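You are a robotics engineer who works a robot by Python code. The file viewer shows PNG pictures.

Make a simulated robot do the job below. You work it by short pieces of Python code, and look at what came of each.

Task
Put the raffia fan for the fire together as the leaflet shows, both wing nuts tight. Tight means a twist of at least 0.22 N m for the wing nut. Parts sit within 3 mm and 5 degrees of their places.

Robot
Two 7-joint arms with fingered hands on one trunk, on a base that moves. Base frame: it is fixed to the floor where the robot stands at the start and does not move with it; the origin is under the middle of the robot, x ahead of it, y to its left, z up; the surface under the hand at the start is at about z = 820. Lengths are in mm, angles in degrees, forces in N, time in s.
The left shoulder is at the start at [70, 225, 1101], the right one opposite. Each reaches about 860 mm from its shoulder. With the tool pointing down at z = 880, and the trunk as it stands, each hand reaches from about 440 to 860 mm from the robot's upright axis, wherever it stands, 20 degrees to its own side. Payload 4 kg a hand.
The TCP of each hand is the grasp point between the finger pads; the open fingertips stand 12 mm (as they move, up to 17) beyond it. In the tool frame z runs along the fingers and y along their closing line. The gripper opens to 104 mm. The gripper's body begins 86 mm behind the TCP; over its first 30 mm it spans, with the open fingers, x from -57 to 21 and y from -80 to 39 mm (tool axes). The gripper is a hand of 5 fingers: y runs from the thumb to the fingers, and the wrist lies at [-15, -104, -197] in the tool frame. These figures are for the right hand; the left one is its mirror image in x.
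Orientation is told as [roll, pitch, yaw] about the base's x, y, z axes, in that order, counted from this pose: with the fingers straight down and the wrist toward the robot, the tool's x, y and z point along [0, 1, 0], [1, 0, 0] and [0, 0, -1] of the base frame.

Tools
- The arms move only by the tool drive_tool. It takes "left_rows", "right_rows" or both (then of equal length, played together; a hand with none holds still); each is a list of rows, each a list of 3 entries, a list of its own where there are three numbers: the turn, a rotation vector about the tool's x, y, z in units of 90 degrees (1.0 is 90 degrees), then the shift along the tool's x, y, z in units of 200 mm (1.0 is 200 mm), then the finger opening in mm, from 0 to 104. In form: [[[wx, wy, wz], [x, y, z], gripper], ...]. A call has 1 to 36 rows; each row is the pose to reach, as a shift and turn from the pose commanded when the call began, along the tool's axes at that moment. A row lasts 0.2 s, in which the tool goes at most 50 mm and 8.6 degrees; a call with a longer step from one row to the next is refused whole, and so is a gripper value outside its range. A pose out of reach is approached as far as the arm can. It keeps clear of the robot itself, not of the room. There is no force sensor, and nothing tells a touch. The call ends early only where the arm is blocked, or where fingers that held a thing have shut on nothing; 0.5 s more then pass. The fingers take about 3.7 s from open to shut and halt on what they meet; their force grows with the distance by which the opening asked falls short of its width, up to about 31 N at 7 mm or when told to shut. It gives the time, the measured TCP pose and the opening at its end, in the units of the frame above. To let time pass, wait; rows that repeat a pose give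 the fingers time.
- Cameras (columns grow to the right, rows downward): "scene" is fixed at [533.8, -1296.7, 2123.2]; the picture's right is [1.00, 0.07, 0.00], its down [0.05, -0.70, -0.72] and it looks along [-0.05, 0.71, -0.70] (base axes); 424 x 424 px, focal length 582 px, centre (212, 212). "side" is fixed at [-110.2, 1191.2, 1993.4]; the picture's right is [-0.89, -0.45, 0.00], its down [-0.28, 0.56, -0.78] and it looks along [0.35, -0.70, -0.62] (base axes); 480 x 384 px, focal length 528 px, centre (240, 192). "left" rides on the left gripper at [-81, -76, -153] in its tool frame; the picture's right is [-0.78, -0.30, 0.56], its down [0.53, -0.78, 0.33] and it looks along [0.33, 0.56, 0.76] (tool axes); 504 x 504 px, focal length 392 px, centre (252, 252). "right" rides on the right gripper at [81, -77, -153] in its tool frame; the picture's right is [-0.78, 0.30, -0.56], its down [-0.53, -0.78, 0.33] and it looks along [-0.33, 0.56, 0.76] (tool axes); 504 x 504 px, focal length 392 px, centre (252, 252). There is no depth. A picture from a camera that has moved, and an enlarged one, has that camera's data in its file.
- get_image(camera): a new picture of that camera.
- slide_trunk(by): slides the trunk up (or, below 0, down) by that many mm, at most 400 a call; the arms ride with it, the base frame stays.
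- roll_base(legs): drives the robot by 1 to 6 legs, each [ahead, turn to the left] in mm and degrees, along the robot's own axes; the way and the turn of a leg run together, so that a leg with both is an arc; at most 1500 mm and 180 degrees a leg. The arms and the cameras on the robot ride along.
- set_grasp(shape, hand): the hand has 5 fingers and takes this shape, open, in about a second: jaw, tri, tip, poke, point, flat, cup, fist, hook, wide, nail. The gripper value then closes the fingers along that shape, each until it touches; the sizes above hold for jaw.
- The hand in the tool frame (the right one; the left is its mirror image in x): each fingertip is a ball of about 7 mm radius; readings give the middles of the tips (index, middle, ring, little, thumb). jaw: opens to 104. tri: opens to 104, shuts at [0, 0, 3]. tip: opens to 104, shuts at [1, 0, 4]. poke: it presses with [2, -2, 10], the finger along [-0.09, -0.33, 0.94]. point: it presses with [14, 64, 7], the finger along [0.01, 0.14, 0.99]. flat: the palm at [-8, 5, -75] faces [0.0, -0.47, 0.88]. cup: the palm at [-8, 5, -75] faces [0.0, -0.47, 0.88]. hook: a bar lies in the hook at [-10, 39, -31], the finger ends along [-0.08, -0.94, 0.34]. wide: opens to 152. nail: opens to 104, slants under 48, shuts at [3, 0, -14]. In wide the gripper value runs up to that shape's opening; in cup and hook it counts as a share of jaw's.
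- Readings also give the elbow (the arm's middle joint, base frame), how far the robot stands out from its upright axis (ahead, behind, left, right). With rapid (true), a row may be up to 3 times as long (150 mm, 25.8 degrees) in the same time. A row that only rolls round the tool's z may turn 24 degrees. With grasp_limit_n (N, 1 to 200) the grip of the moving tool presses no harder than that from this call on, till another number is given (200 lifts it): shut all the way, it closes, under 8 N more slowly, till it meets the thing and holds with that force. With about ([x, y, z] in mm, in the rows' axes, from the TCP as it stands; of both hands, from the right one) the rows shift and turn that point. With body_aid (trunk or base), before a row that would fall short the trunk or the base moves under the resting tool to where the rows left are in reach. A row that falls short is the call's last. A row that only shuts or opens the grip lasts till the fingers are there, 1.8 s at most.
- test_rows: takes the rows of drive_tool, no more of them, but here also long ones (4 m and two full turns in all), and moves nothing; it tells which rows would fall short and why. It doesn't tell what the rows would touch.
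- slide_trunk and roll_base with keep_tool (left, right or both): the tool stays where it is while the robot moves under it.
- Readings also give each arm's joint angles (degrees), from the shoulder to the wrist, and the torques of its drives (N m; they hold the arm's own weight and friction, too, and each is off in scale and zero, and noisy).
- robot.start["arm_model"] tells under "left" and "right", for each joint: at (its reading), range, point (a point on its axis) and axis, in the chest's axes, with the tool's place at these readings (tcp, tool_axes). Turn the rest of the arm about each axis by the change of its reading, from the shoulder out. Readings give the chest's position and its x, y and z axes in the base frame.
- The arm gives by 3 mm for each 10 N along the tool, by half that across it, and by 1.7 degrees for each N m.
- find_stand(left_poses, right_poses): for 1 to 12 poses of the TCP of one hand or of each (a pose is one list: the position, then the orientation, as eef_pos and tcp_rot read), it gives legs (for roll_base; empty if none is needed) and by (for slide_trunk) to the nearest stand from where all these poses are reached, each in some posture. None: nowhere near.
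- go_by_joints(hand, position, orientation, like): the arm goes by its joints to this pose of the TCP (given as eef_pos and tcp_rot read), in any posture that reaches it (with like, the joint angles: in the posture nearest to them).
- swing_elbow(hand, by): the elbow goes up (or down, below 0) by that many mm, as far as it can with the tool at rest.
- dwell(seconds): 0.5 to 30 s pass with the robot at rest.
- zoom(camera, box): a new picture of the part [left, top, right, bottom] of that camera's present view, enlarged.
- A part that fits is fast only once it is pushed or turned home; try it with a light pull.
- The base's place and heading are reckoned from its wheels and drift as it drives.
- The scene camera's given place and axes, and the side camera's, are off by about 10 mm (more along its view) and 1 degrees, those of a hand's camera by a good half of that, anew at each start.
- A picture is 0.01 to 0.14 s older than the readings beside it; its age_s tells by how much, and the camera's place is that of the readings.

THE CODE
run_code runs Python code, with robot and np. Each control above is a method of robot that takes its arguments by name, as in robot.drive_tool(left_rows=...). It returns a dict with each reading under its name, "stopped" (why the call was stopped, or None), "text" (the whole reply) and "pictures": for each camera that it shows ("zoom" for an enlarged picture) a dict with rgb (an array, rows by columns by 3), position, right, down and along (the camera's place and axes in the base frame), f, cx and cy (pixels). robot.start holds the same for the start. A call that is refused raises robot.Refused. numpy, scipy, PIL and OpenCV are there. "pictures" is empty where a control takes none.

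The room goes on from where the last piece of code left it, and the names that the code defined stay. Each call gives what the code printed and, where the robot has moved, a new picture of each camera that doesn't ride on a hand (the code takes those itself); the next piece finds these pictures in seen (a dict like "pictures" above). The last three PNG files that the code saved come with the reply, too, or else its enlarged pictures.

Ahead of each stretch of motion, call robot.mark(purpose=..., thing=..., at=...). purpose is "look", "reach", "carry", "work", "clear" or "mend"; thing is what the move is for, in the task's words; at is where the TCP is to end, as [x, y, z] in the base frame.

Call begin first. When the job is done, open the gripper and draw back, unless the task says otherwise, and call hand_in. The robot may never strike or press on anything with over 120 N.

Request:
begin()

```text
The code runs in /workdir/runs/start0.
t: 0.0
left_eef_pos: [521.5, 72.3, 1135.3]
left_tcp_rot: [0.0, 0.0, 0.0]
left_finger_gap: 103.9
left_shape: jaw
left_fingertips: [[-6.1, 57.9, 3.0], [10.6, 59.0, 3.8], [27.9, 58.9, -0.4], [42.9, 57.0, -19.3], [0.8, -59.1, 2.5]]
left_joint angles: [96.5, 22.1, -54.6, 100.8, 64.0, -115.2, 63.9]
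left_joint torques: [17.16, -0.37, 5.09, -0.7, -0.54, 0.48, 0.1]
left_elbow: [379.5, 335.8, 1149.5]
right_eef_pos: [444.4, -308.5, 1116.7]
right_tcp_rot: [0.0, 0.1, 0.0]
right_finger_gap: 103.7
right_shape: jaw
right_fingertips: [[6.1, 58.3, 2.7], [-10.6, 58.6, 4.5], [-27.8, 58.9, -0.1], [-42.8, 56.5, -19.0], [0.2, -58.2, 2.6]]
right_joint angles: [2.1, 123.9, 22.2, 119.4, 107.4, -62.4, 41.8]
right_joint torques: [6.15, 8.17, 5.23, -4.19, -0.46, 0.63, -0.02]
right_elbow: [79.7, -495.1, 1289.5]
trunk travel left (down, up): [-596.0, 344.0]
robot x, y, heading: [0.6, -3.5, 0.1]
stands out: [597.0, 270.0, 408.0, 576.0]
chest position: [0.3, 0.2, 1101.5]
chest axes: [[1.0, 0.0, -0.0002], [0.0, 1.0, 0.0001], [0.0002, -0.0001, 1.0]]
at 0 s; pictures: scene, side
```

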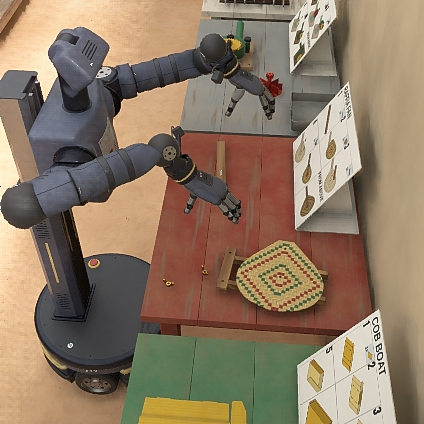

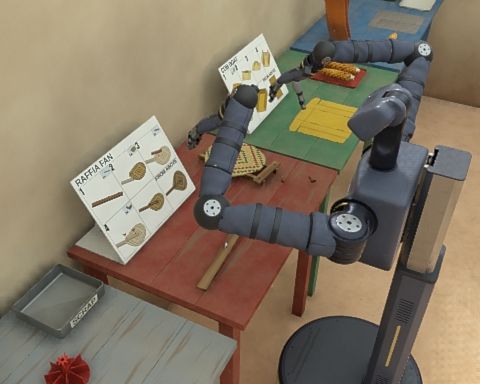

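```python
from PIL import Image
import json
def save(p,name,scale=1):
    im=Image.fromarray(np.asarray(p['rgb']).astype(np.uint8))
    if scale!=1: im=im.resize((int(im.width*scale),int(im.height*scale)),Image.LANCZOS)
    im.save(name)
z1=robot.zoom(camera='side',box=[60,110,210,270])
print(z1['text']); print(z1['pictures'].keys())
p=z1['pictures']['zoom']; print({k:(v if k!='rgb' else v.shape) for k,v in p.items()})
save(p,'a.png',2)
z2=robot.zoom(camera='scene',box=[150,225,340,325]); save(z2['pictures']['zoom'],'b.png',2)
z3=robot.zoom(camera='side',box=[180,210,270,300]); save(z3['pictures']['zoom'],'c.png',2)
print(robot.start.keys()); print(robot.start['arm_model'])
```

```text
2.40 times; it has an f, cx and cy of its own
dict_keys(['zoom'])
{'position': array([-110.2, 1191.2, 1993.4]), 'right': array([-0.8946, -0.4469,  0.    ]), 'down': array([-0.278 ,  0.5564, -0.7831]), 'along': array([ 0.35  , -0.7005, -0.622 ]), 'f': 1266.0, 'cx': 492.0, 'cy': 196.8, 'age_s': 0.032, 'rgb': (384, 480, 3)}
dict_keys(['stopped', 'text', 't', 'left_eef_pos', 'left_tcp_rot', 'left_finger_gap', 'left_shape', 'left_fingertips', 'left_joint angles', 'left_joint torques', 'left_elbow', 'right_eef_pos', 'right_tcp_rot', 'right_finger_gap', 'right_shape', 'right_fingertips', 'right_joint angles', 'right_joint torques', 'right_elbow', 'trunk travel left (down, up)', 'robot x, y, heading', 'stands out', 'chest position', 'chest axes', 'pictures', 'arm_model'])
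{'left': {'at': [96.52, 22.14, -54.63, 100.84, 64.0, -115.17, 63.89], 'range': [[-66.0, 170.0], [-23.0, 147.0], [-147.0, 147.0], [2.0, 144.0], [-164.0, 164.0], [-115.0, 115.0], [-172.0, 172.0]], 'point': [[69.8, 155.1, 0.1], [69.8, 225.1, 0.1], [160.9, 262.4, 10.5], [378.3, 334.4, 47.0], [403.4, 258.3, 108.9], [416.6, 87.0, 231.0], [449.7, 87.0, 187.1]], 'axis': [[0.0, -1.0, 0.0001], [-0.1138, 0.0001, 0.9935], [-0.9202, -0.3769, -0.1054], [0.3096, -0.5363, -0.7852], [-0.0622, 0.8126, -0.5795], [-0.7171, -0.4402, -0.5404], [-0.6019, 0.0001, 0.7986]], 'slides': [False, False, False, False, False, False, False], 'tcp': [521.0, 72.0, 33.8], 'tool_axes': [[0.0, 1.0, -0.0001], [1.0, 0.0, 0.0001], [0.0001, -0.0001, -1.0]]}, 'right': {'at': [2.06, 123.94, 22.24, 119.36, 107.4, -62.44, 41.79], 'range': [[-66.0, 170.0], [-23.0, 147.0], [-147.0, 147.0], [2.0, 144.0], [-164.0, 164.0], [-115.0, 115.0], [-172.0, 172.0]], 'point': [[69.8, -154.9, 0.1], [69.8, -224.9, 0.1], [67.8, -307.0, 55.3], [81.4, -494.4, 191.2], [170.0, -448.2, 207.2], [340.0, -323.6, 213.3], [373.1, -323.6, 169.4]], 'axis': [[0.0, -1.0, 0.0001], [-0.9993, 0.0, -0.0361], [-0.0201, -0.8295, 0.5581], [-0.4059, 0.5169, 0.7537], [0.8062, 0.5909, 0.0289], [0.532, -0.7456, 0.4012], [0.6024, 0.0003, -0.7982]], 'slides': [False, False, False, False, False, False, False], 'tcp': [444.6, -308.6, 16.1], 'tool_axes': [[-0.0002, 1.0, 0.0003], [1.0, 0.0002, 0.0007], [0.0007, 0.0003, -1.0]]}}
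at 0 s; pictures: a.png, b.png, c.png
```

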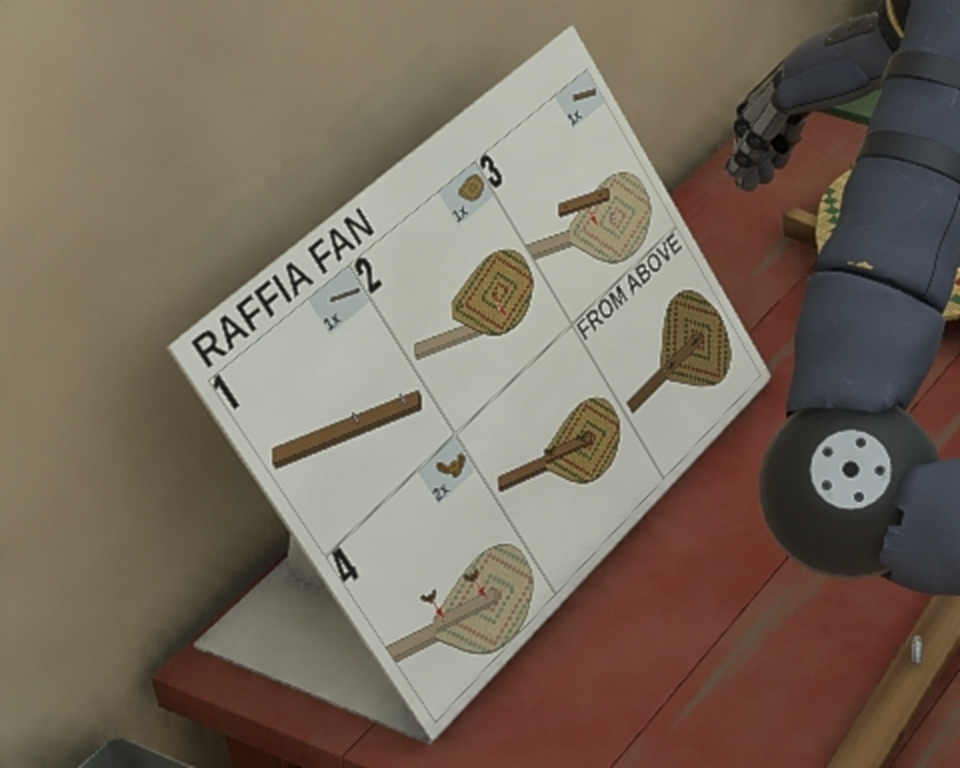

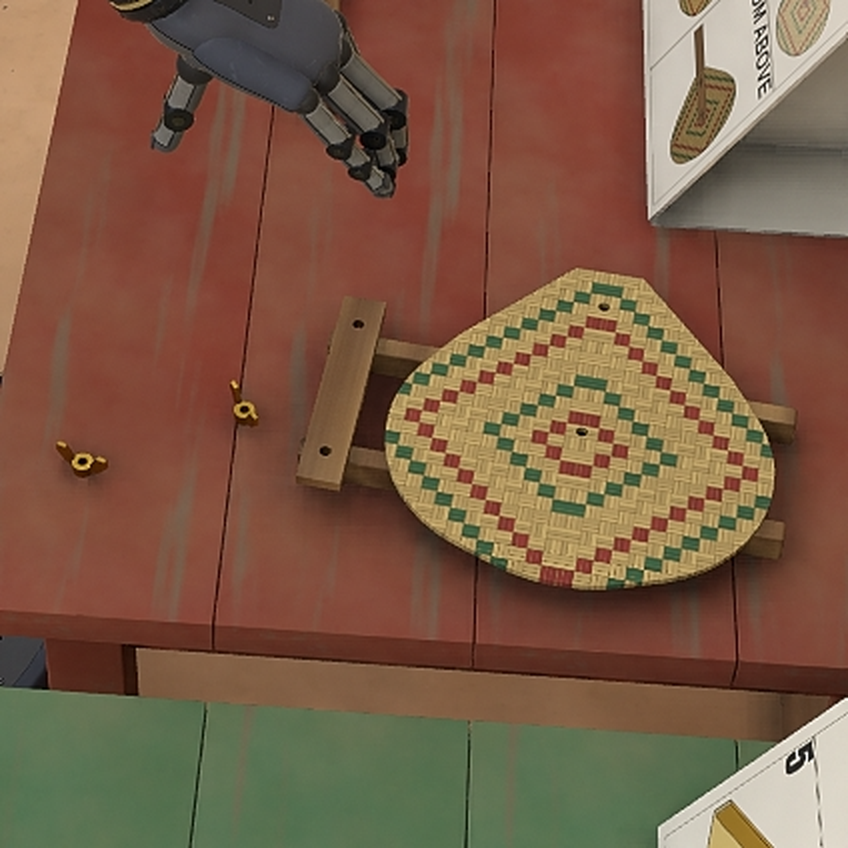

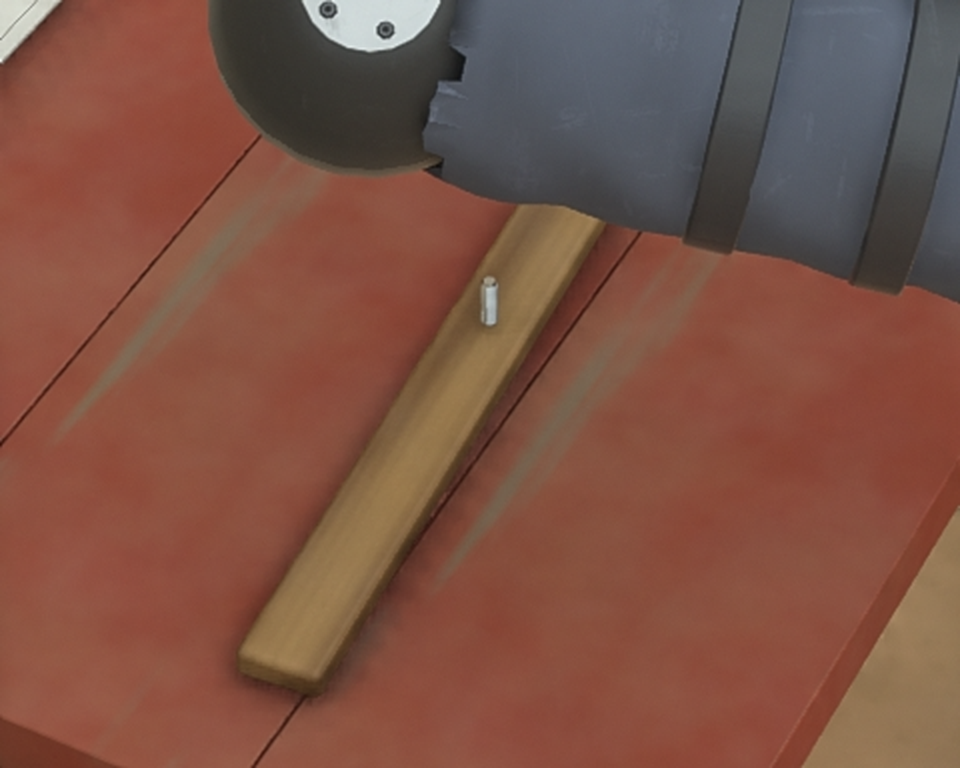

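```python
pl=robot.get_image(camera='left')['pictures']['left']; pr=robot.get_image(camera='right')['pictures']['right']
save(pl,'a.png',2); save(pr,'b.png',2)
z=robot.zoom(camera='scene',box=[280,90,370,235]); save(z['pictures']['zoom'],'c.png',2)
P0={'left':pl,'right':pr}
for p in (pl,pr): print({k:(v if k!='rgb' else v.shape) for k,v in p.items()})
```

```text
{'position': array([ 444.3,   -9.8, 1287.8]), 'right': array([-0.2975, -0.776 , -0.5562]), 'down': array([-0.7771,  0.5352, -0.3311]), 'along': array([ 0.5547,  0.3337, -0.7622]), 'f': 392.2, 'cx': 252.0, 'cy': 252.0, 'age_s': 0.042, 'rgb': (504, 504, 3)}
{'position': array([ 367.7, -227.4, 1269.9]), 'right': array([ 0.2959, -0.7763,  0.5566]), 'down': array([-0.7768, -0.5347, -0.3327]), 'along': array([ 0.5558, -0.334 , -0.7613]), 'f': 392.2, 'cx': 252.0, 'cy': 252.0, 'age_s': 0.04, 'rgb': (504, 504, 3)}
at 0 s; pictures: a.png, b.png, c.png
```

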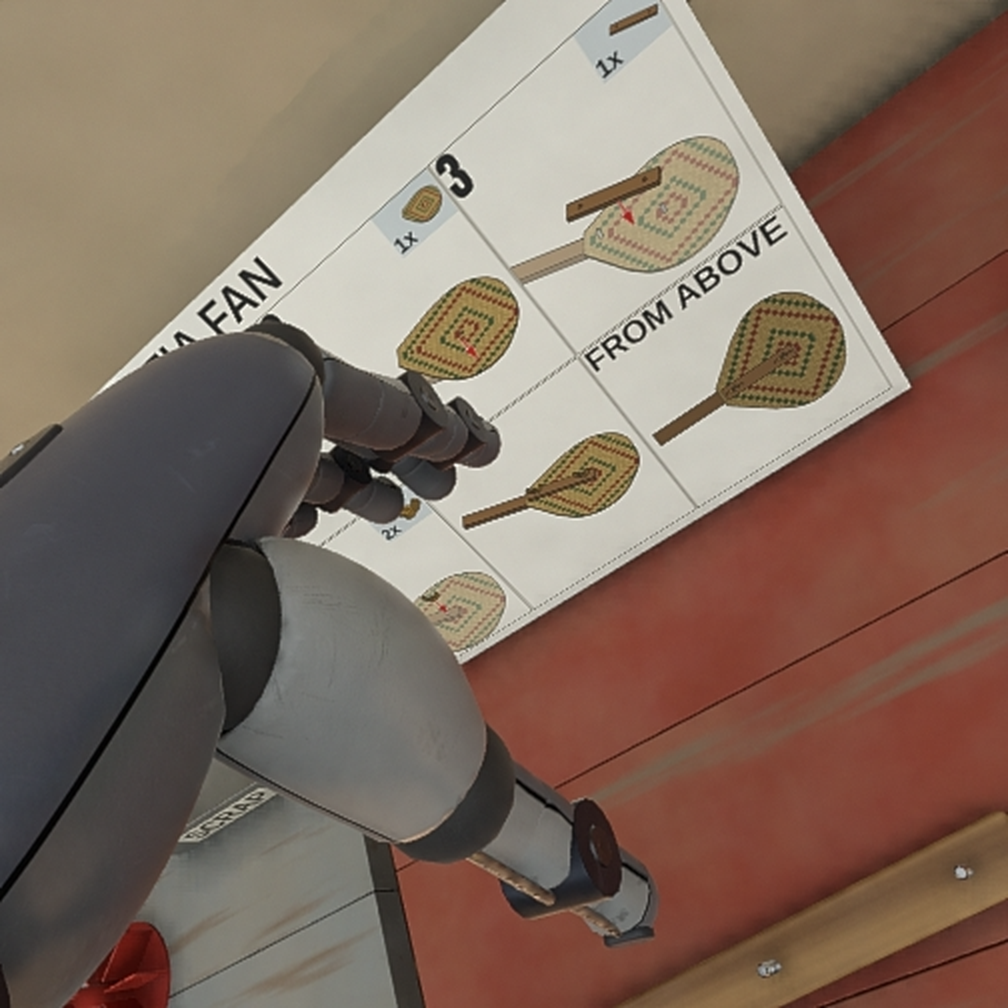

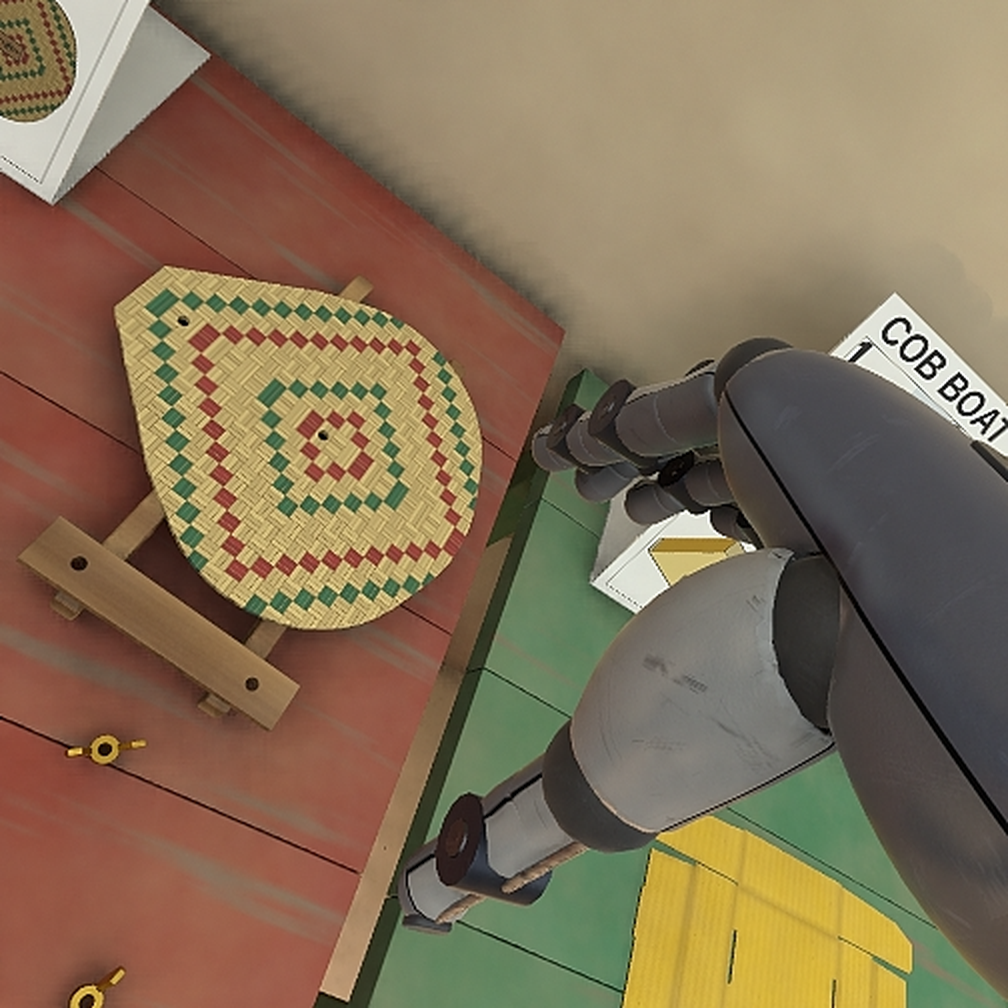

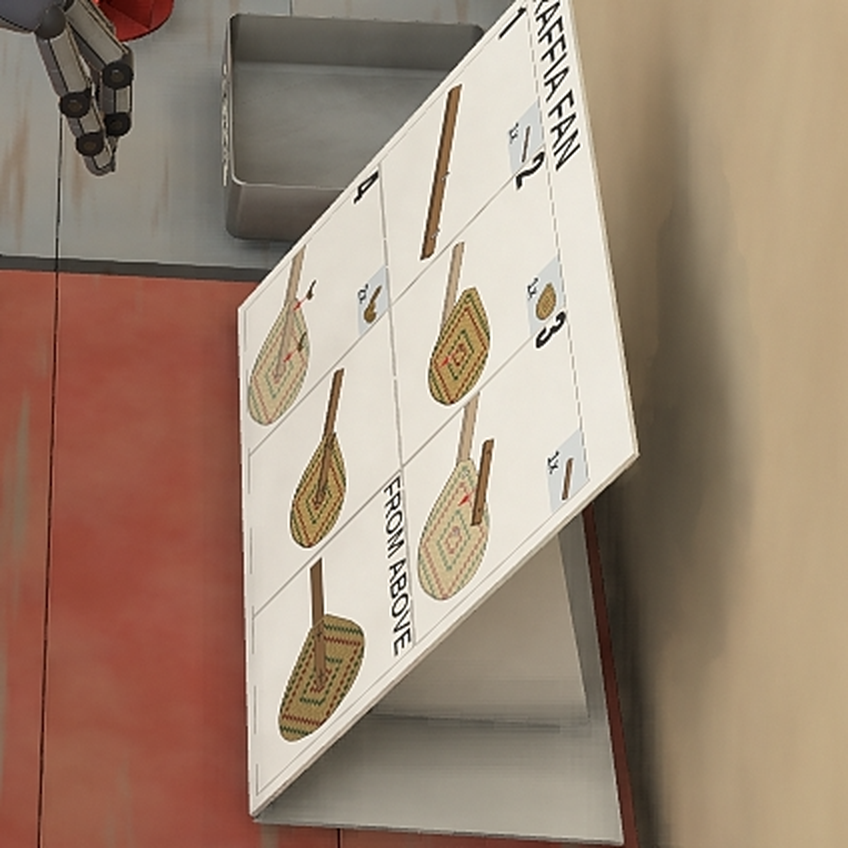

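```python
def zoom(cam,box):
    return robot.zoom(camera=cam,box=[float(b) for b in box])['pictures']['zoom']
save(zoom('left',[250,50,390,190]),'a.png',2)
save(zoom('left',[320,130,430,240]),'b.png',2)
save(zoom('left',[225,195,325,295]),'c.png',2)
```

```text
at 0 s; pictures: a.png, b.png, c.png
```

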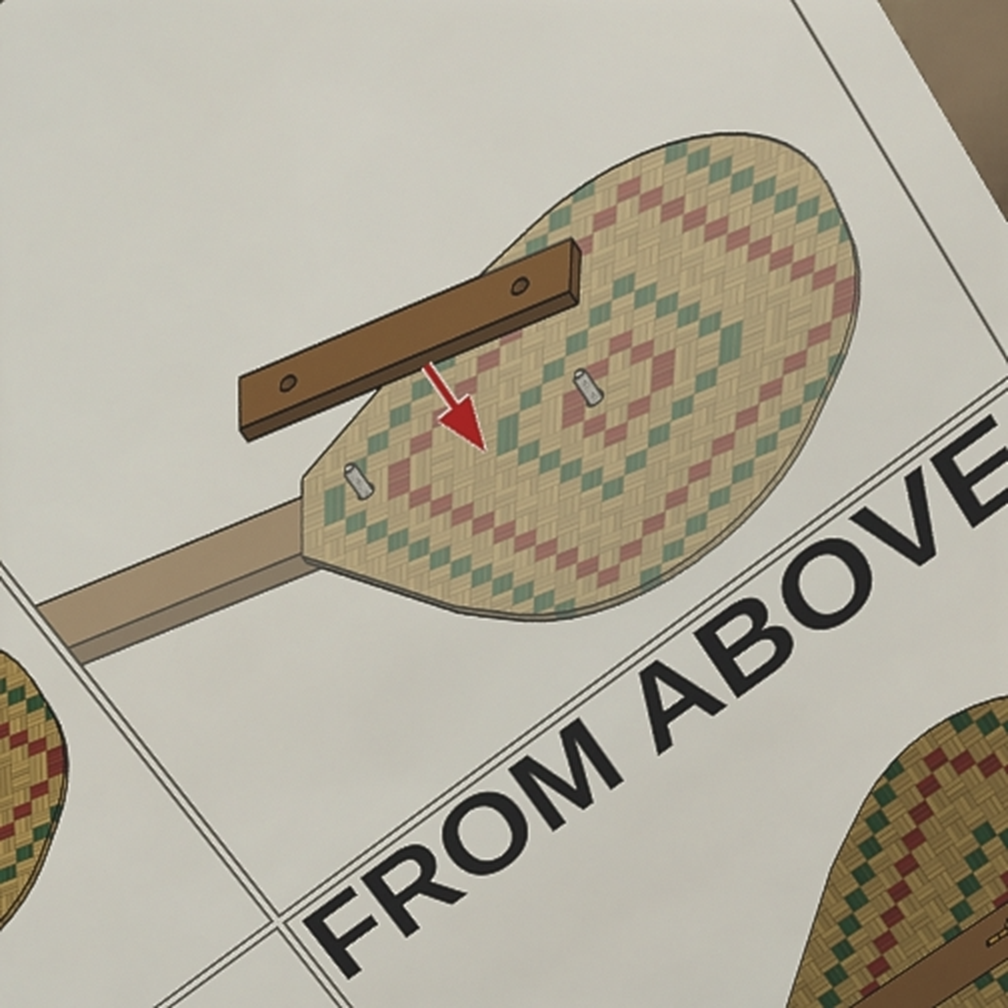

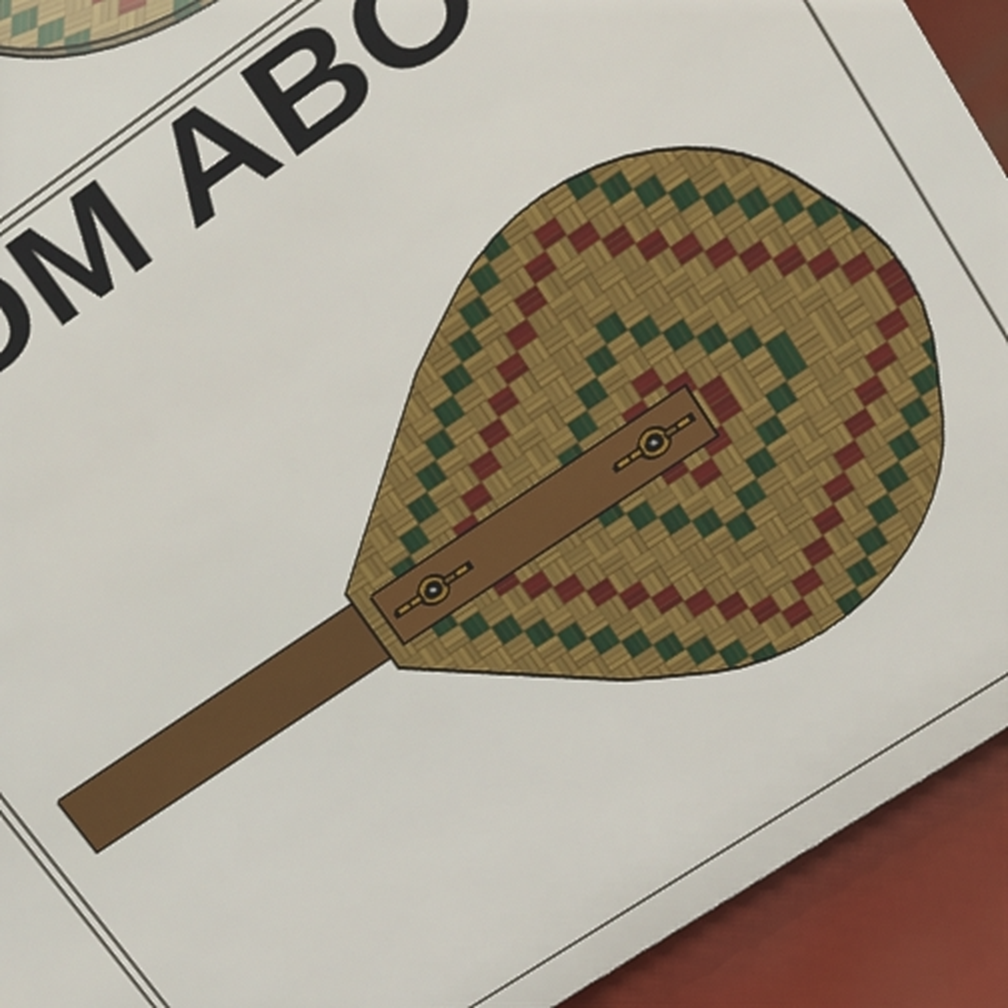

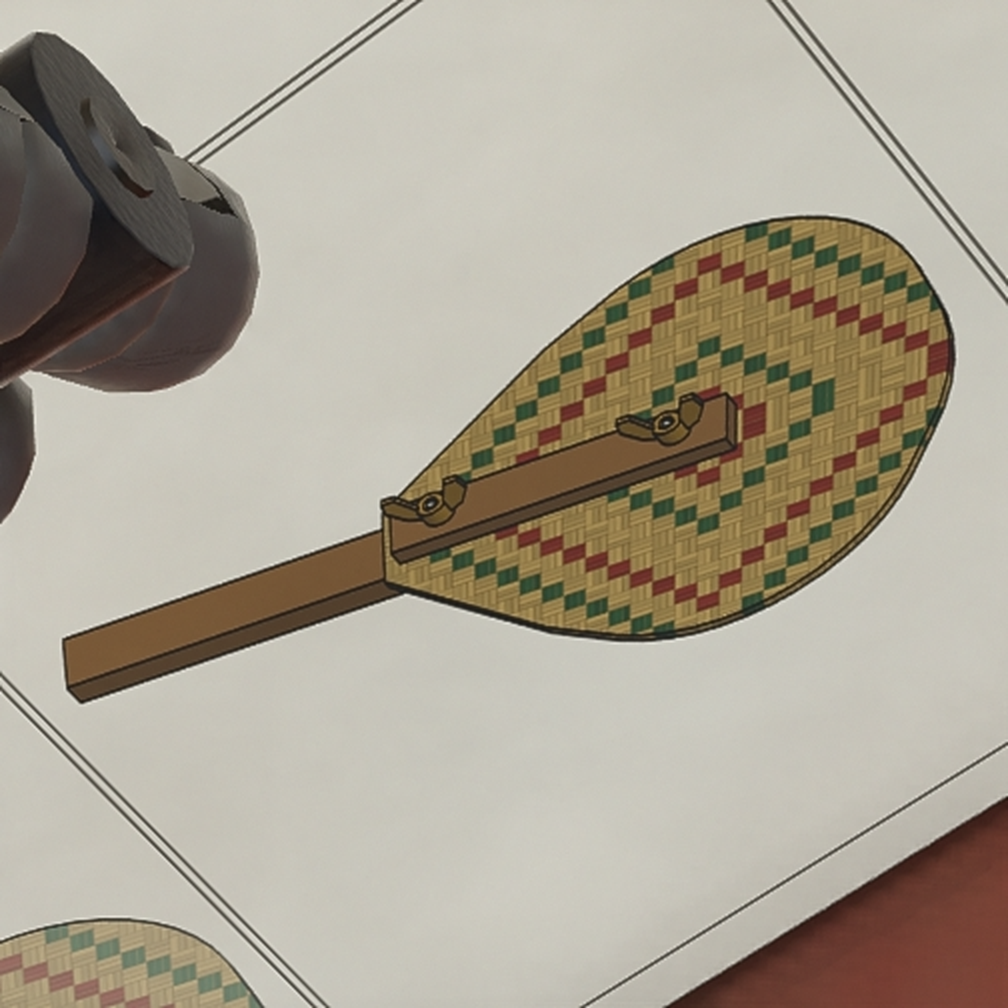

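```python
Z={}
Z['s1']=zoom('left',[342,420,426,504]); Z['s2']=zoom('left',[420,394,504,478])
Z['n1']=zoom('right',[10,333,94,417]); Z['n2']=zoom('right',[2,420,86,504])
def tile(ps,name,scale=1,cols=2):
    ims=[Image.fromarray(np.asarray(p['rgb'] if isinstance(p,dict) else p).astype(np.uint8)) for p in ps]
    w=max(i.width for i in ims);h=max(i.height for i in ims)
    rows=(len(ims)+cols-1)//cols
    T=Image.new('RGB',(w*cols,h*rows))
    for k,i in enumerate(ims): T.paste(i,((k%cols)*w,(k//cols)*h))
    if scale!=1: T=T.resize((int(T.width*scale),int(T.height*scale)),Image.LANCZOS)
    T.save(name)
tile([Z['s1'],Z['s2'],Z['n1'],Z['n2']],'a.png')
Z['sn']=zoom('scene',[155,245,225,315]); save(Z['sn'],'b.png',2)
Z['dn']=zoom('side',[245,150,325,214]); save(Z['dn'],'c.png',2)
```

```text
at 0 s; pictures: a.png, b.png, c.png
```

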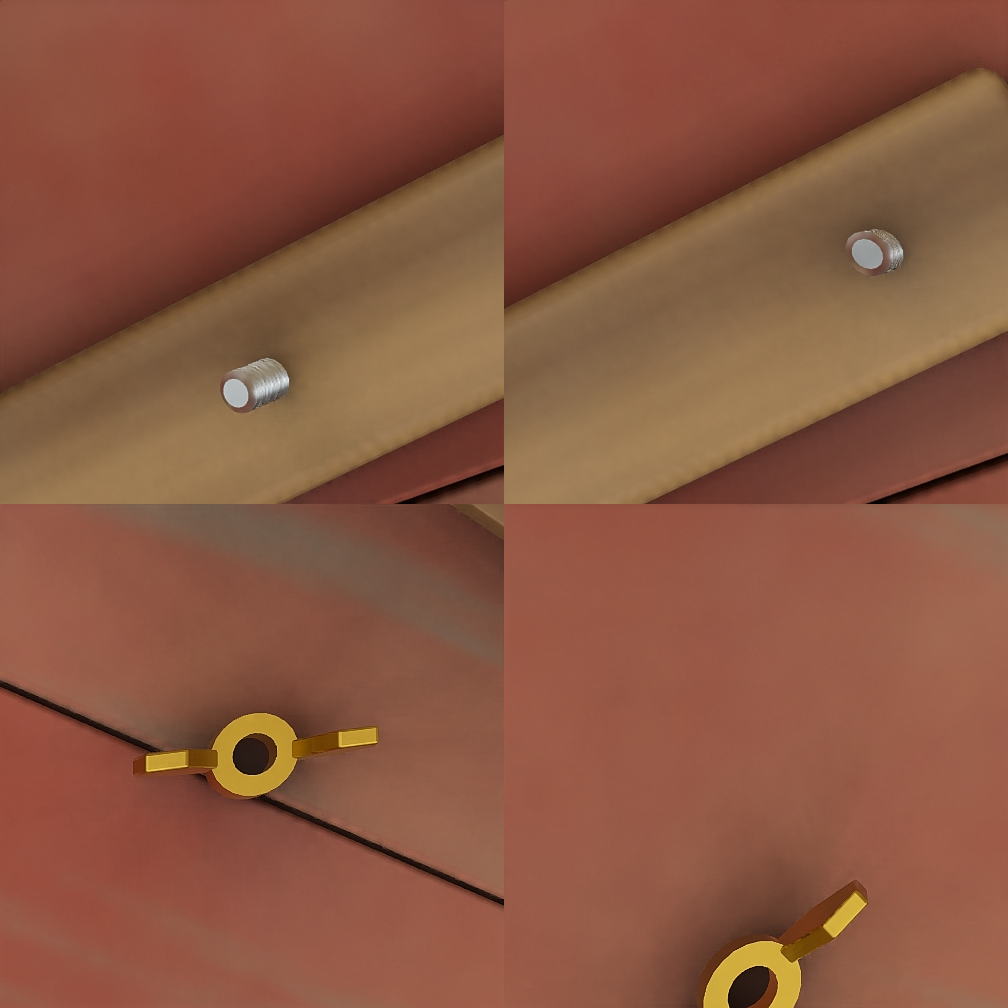

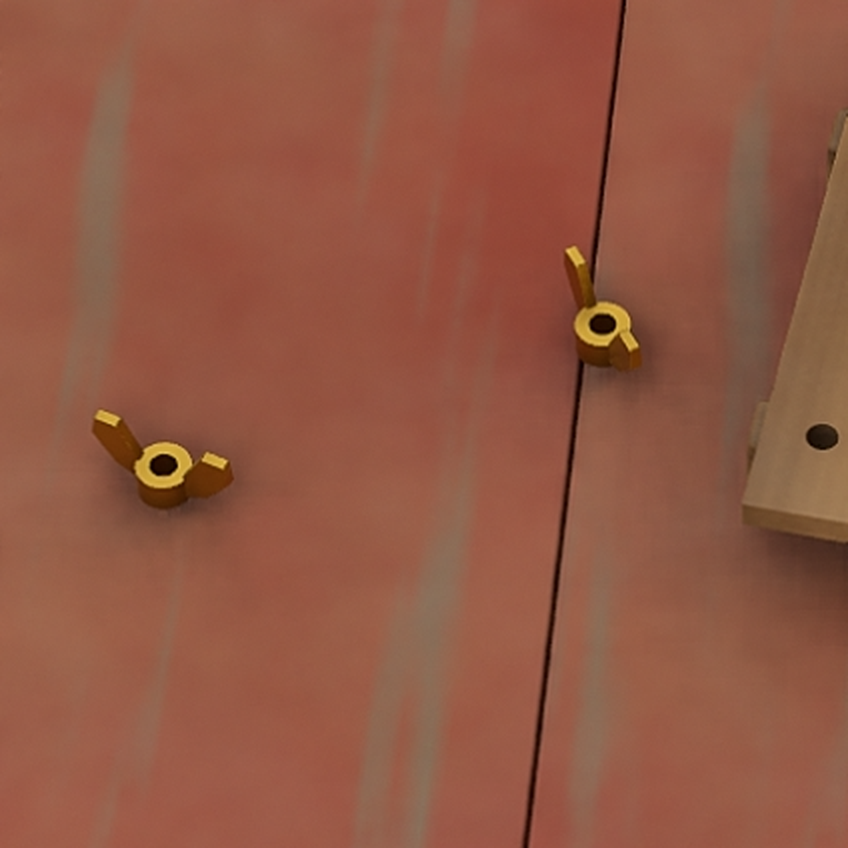

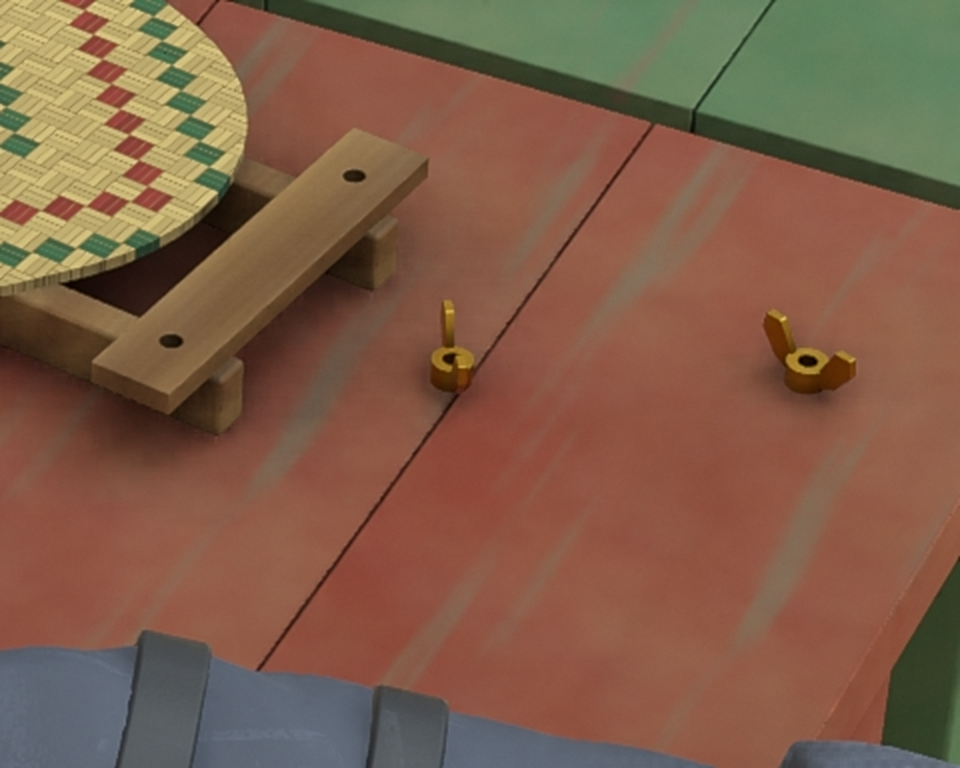

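```python
Z['rb']=zoom('right',[50,125,250,325]); save(Z['rb'],'a.png',2)
Z['rs']=zoom('right',[0,235,160,395]); save(Z['rs'],'b.png',2)
Z['sb']=zoom('scene',[210,220,335,345]); save(Z['sb'],'c.png',2)
```

```text
at 0 s; pictures: a.png, b.png, c.png
```

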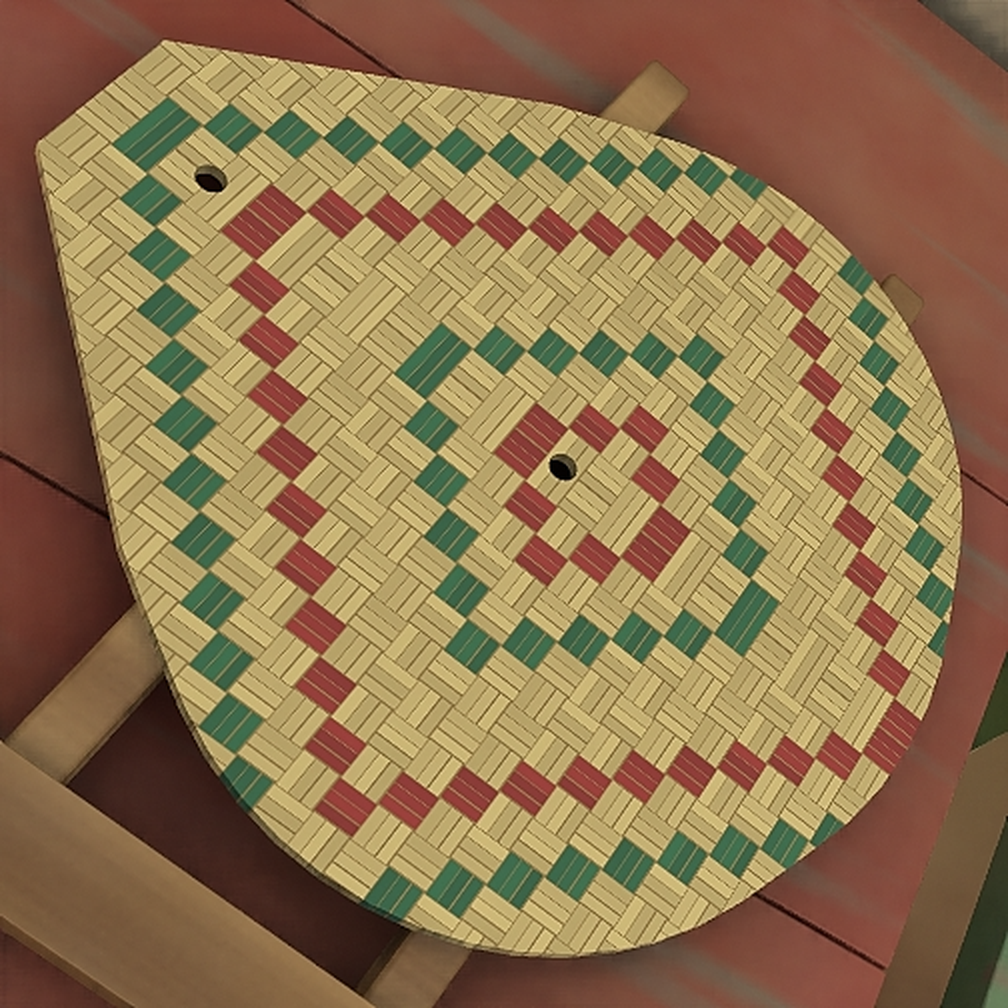

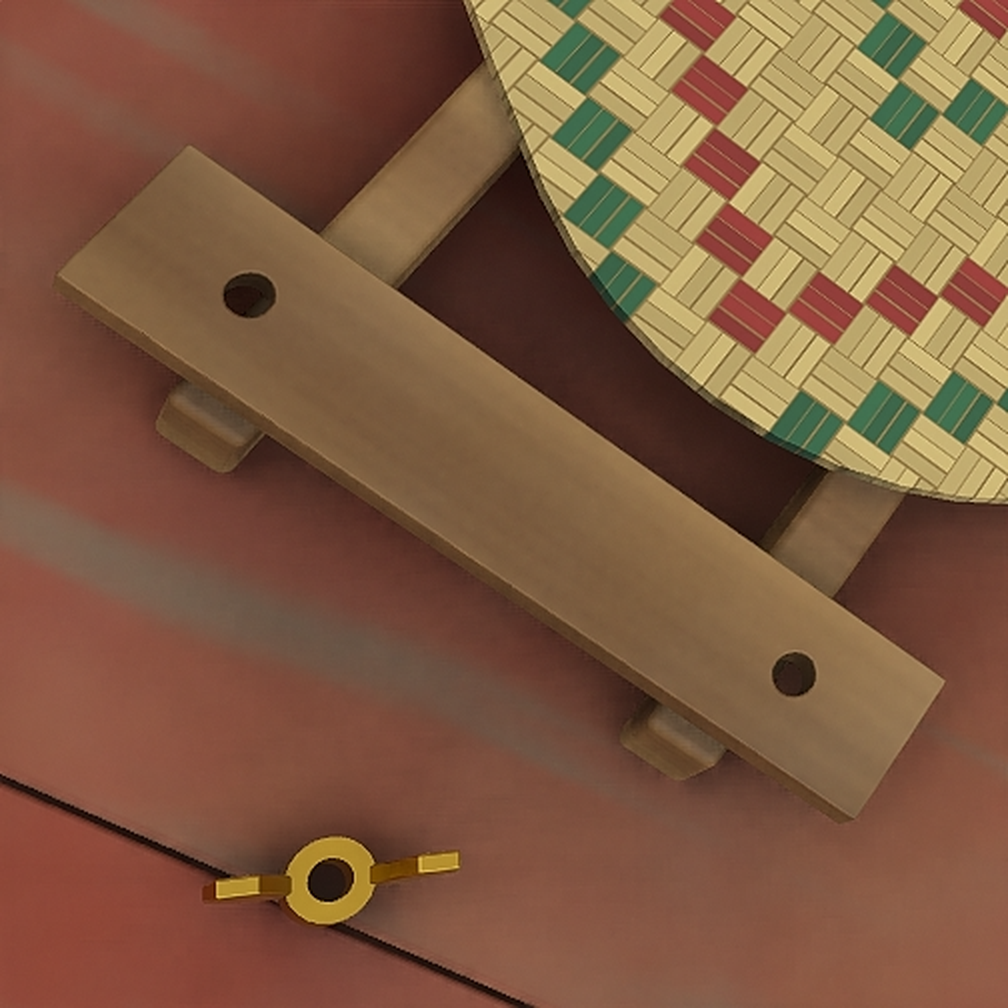

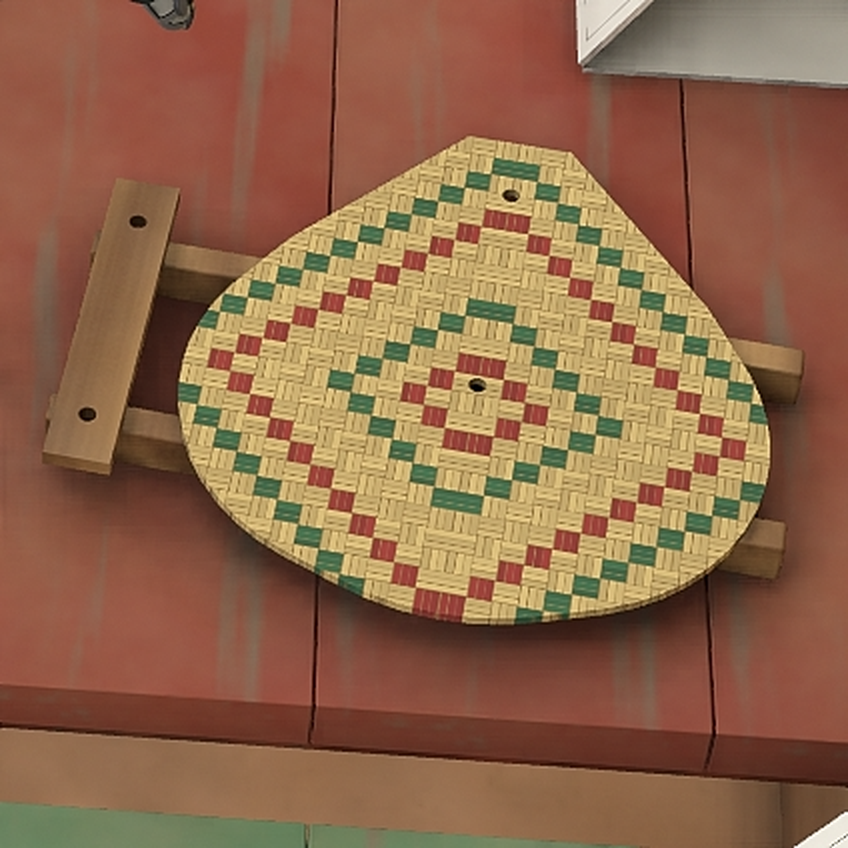

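```python
Z['sh']=zoom('scene',[186,130,256,200]); save(Z['sh'],'a.png',2)
Z['dh']=zoom('side',[180,228,260,292]); save(Z['dh'],'b.png',2)
Z['db']=zoom('side',[195,130,275,194]); save(Z['db'],'c.png',2)
```

```text
at 0 s; pictures: a.png, b.png, c.png
```

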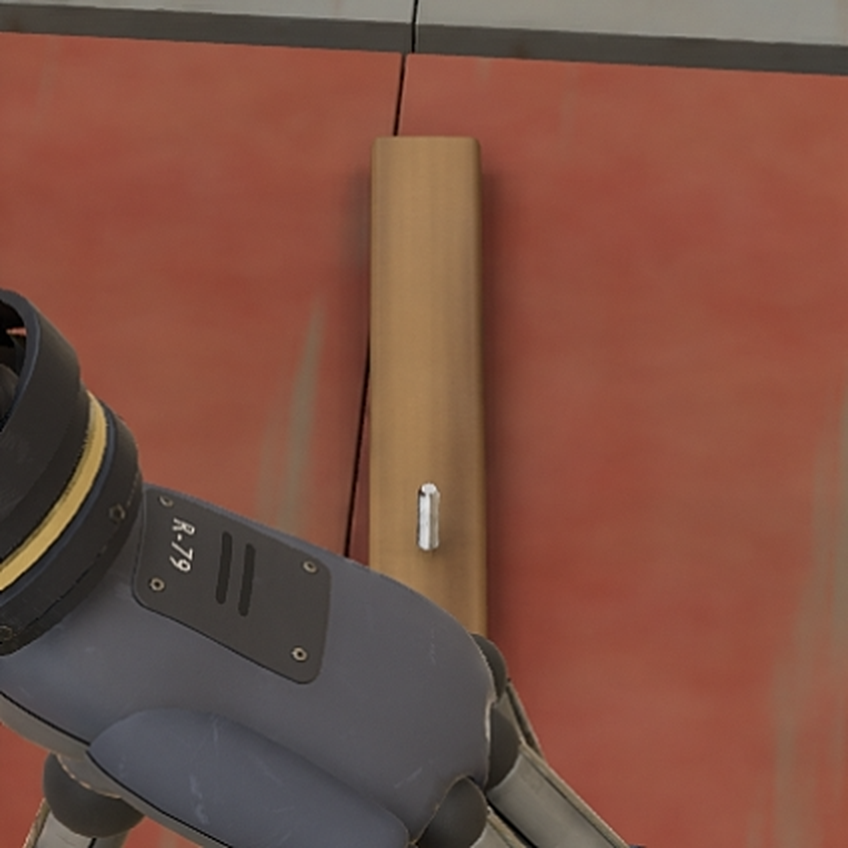

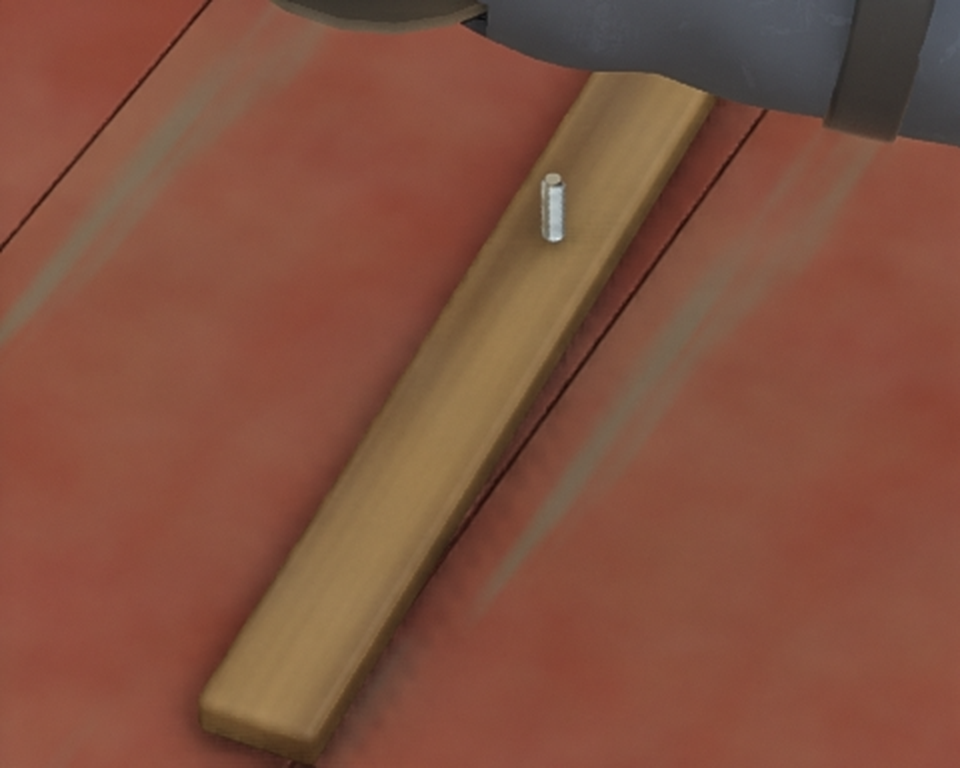

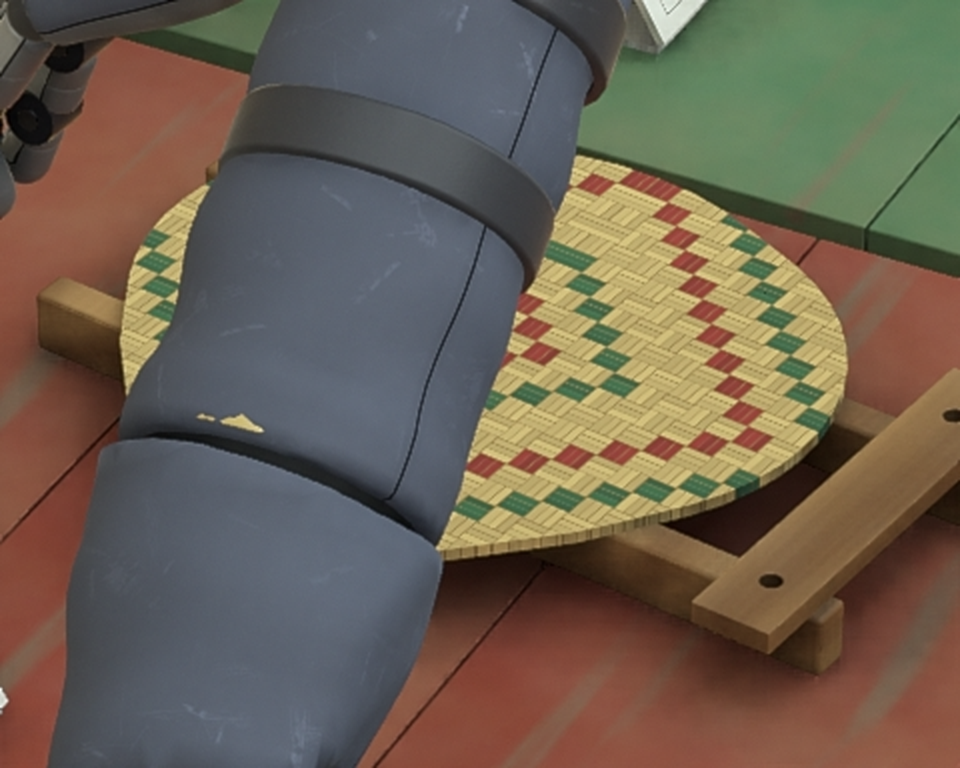

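```python
from scipy.spatial.transform import Rotation as Rot
from scipy.optimize import least_squares
import cv2
np.set_printoptions(precision=2,suppress=True,linewidth=160)
def Rn(p):
    M=np.array([p['right'],p['down'],p['along']],float).T
    U,_,Vt=np.linalg.svd(M); return U@Vt
CAMS=['scene','side','left','right']
CAL={c:np.zeros(6) for c in CAMS}
STN={}
def tag(p,cam,st=0):
    p['cam']=cam; p['st']=st; p['Rn']=Rn(p); return p
for k,c in dict(s1='left',s2='left',n1='right',n2='right',sn='scene',dn='side',rb='right',rs='right',sb='scene',sh='scene',dh='side',db='side').items(): tag(Z[k],c)
tag(pl,'left');tag(pr,'right')
def pose(p,cal=None,stn=None):
    cal=CAL if cal is None else cal; stn=STN if stn is None else stn
    d=cal[p['cam']].copy()
    if (p['cam'],p['st']) in stn: d=d+stn[(p['cam'],p['st'])]
    R=p['Rn']
    return np.array(p['position'],float)+R@d[:3], R@Rot.from_rotvec(np.radians(d[3:])).as_matrix()
def proj(p,X,cal=None,stn=None):
    o,R=pose(p,cal,stn); q=(np.asarray(X,float)-o)@R
    return np.stack([p['cx']+p['f']*q[...,0]/q[...,2],p['cy']+p['f']*q[...,1]/q[...,2]],-1)
def ray(p,uv):
    o,R=pose(p); d=R@np.array([(uv[0]-p['cx'])/p['f'],(uv[1]-p['cy'])/p['f'],1.]); return o,d/np.linalg.norm(d)
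def onz(p,uv,z,s=1):
    o,d=ray(p,np.array(uv)/s); return o+d*(z-o[2])/d[2]
def tri(obs):
    A=np.zeros((3,3));b=np.zeros(3)
    for p,uv in obs:
        o,d=ray(p,uv); M=np.eye(3)-np.outer(d,d); A+=M;b+=M@o
    X=np.linalg.solve(A,b)
    return X,[float(np.linalg.norm(np.cross(X-ray(p,uv)[0],ray(p,uv)[1]))) for p,uv in obs]
OBS=[]
def ob(p,s,**kw):
    for n,uv in kw.items(): OBS.append((n,p,np.array(uv,float)/s))
ob(Z['rs'],2,sA=(249.5,295),sB=(794,674),c1=(189,146),c2=(56,274),c3=(853,815),c4=(944,682))
ob(Z['sb'],2,sA=(138,221.5),sB=(87.5,414),c2=(117,178),c1=(180,188),c3=(43,452),c4=(111,462),bA=(511,196),bB=(477.5,385),bm=(470,136),bp=(572,152))
ob(Z['rb'],2,bA=(211,178.5),bB=(563,467),bm=(36,146),bp=(165,40))
ob(Z['dn'],2,sA=(171,341),sB=(354,176),c1=(93,361),c2=(168,393),c3=(429,158),c4=(357,127),n1=(452,358),n2=(807,360))
ob(Z['sn'],2,n1=(602.5,323.5),n2=(163.5,465),sB=(822,436.5),c3=(743,505))
ob(Z['n1'],1,n1=(254.5,250)); ob(Z['n2'],1,n2=(248,485))
ob(Z['s1'],1,tA=(236,393)); ob(Z['sh'],2,tA=(429,489)); ob(Z['dh'],2,tA=(553,179))
def BA(extra=None,verbose=True,spx=0.8,sst=(0.25,0.05)):
    global PT
    names=sorted({n for n,_,_ in OBS if len({(p['cam'],p['st'] if p['cam'] in('left','right') else 0) for m,p,_ in OBS if m==n})>1})
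    sts=sorted({(p['cam'],p['st']) for n,p,_ in OBS if p['cam'] in('left','right')})
    X0=[tri([(p,uv) for m,p,uv in OBS if m==n])[0] for n in names]
    x0=np.concatenate([CAL[c] for c in CAMS]+[STN.get(s,np.zeros(6)) for s in sts]+X0)
    groups={}
    for n,p,uv in OBS:
        if n in names: groups.setdefault(id(p),[p,[],[]]); groups[id(p)][1].append(n); groups[id(p)][2].append(uv)
    def un(x):
        cal={c:x[6*i:6*i+6] for i,c in enumerate(CAMS)}; k=24
        stn={s:x[k+6*i:k+6*i+6] for i,s in enumerate(sts)}; k+=6*len(sts)
        return cal,stn,{n:x[k+3*i:k+3*i+3] for i,n in enumerate(names)}
    def res(x):
        cal,stn,P=un(x); r=[]
        for p,ns,uvs in groups.values():
            r.append(((proj(p,np.array([P[n] for n in ns]),cal,stn)-np.array(uvs))/p.get('spx',spx)).ravel())
        for c in CAMS:
            s=np.array([7,7,12,.7,.7,.7]) if c in('scene','side') else np.array([4,4,6,.4,.4,.4])
            r.append(cal[c]/s)
        for s in sts: r.append(stn[s]/np.array([sst[0]]*3+[sst[1]]*3))
        if extra: r.append(np.atleast_1d(extra(P,cal,stn)))
        return np.concatenate(r)
    S=least_squares(res,x0,loss='soft_l1',f_scale=2.5)
    cal,stn,PT=un(S.x); CAL.update(cal); STN.update(stn)
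    sd=np.sqrt(np.diag(np.linalg.inv(S.jac.T@S.jac))); sc,_,sp=un(sd)
    if verbose:
        for c in CAMS: print(c,CAL[c],'+-',sc[c])
        for n in names:
            if not n.startswith('_'): print(n,PT[n],'+-',sp[n],[round(float(np.linalg.norm(proj(p,PT[n])-uv)),1) for m,p,uv in OBS if m==n])
        print('cost',S.cost,len(S.fun))
def ex0(P,cal,stn):
    zs=[P[n][2] for n in('sA','sB','c1','c2','c3','c4')]; zb=[P[n][2] for n in('bA','bB','bm','bp')]
    return np.concatenate([(np.array(zs)-np.mean(zs))/.1,(np.array(zb)-np.mean(zb))/.1,[(P['n1'][2]-P['n2'][2])/.1]])
BA(ex0)
print(np.linalg.norm(PT['sA']-PT['sB']),np.linalg.norm(PT['bA']-PT['bB']))
tB=onz(Z['s2'],(363,254),PT['tA'][2]); print(tB,np.linalg.norm(tB-PT['tA']))
```

```text
scene [-0.27  3.28  1.49 -1.19 -0.63 -0.52] +- [5.87 5.87 8.69 0.2  0.2  0.29]
side [ 4.57 -0.34 -1.1  -0.03  0.29 -0.65] +- [6.22 5.97 9.56 0.2  0.2  0.26]
left [-0.85 -1.02  2.    0.1  -0.08  0.01] +- [3.35 3.61 5.42 0.37 0.37 0.39]
right [-0.38 -0.49 -1.84 -0.54 -0.11  0.47] +- [3.52 3.08 4.38 0.32 0.34 0.24]
bA [ 653.63 -177.54  843.14] +- [4.13 3.78 5.78] [0.6, 0.3]
bB [ 639.2  -281.55  843.15] +- [4.17 3.78 5.78] [0.3, 0.2]
bm [ 635.24 -144.88  843.13] +- [4.04 3.77 5.78] [0.7, 0.4]
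bp [ 679.8  -150.86  843.15] +- [4.21 3.88 5.78] [0.2, 0.1]
c1 [ 512.29 -188.37  846.87] +- [3.79 3.48 5.58] [0.1, 0.3, 0.1]
c2 [ 485.21 -184.37  846.87] +- [3.73 3.44 5.58] [0.3, 0.2, 0.6]
c3 [ 464.87 -332.31  846.84] +- [3.86 3.58 5.58] [0.7, 0.2, 0.6, 0.9]
c4 [ 491.56 -336.4   846.89] +- [3.92 3.63 5.58] [0.1, 1.4, 0.9]
n1 [ 426.89 -266.55  825.44] +- [3.8  3.46 5.67] [0.6, 0.1, 0.2]
n2 [ 330.19 -315.77  825.44] +- [3.84 3.49 5.67] [0.2, 0.2, 0.1]
sA [ 495.76 -208.37  846.87] +- [3.77 3.45 5.58] [0.1, 0.2, 0.2]
sB [ 481.28 -312.31  846.88] +- [3.86 3.55 5.58] [0.4, 0.3, 0.2, 0.4]
tA [445.14 143.53 848.29] +- [3.74 3.7  5.68] [0.0, 0.1, 0.1]
cost 10.200976990967888 121
104.94342845256323 105.00874014317122
[453.09  38.3  848.29] 105.52296460993396
at 0 s; pictures: none, as the robot has not moved
```

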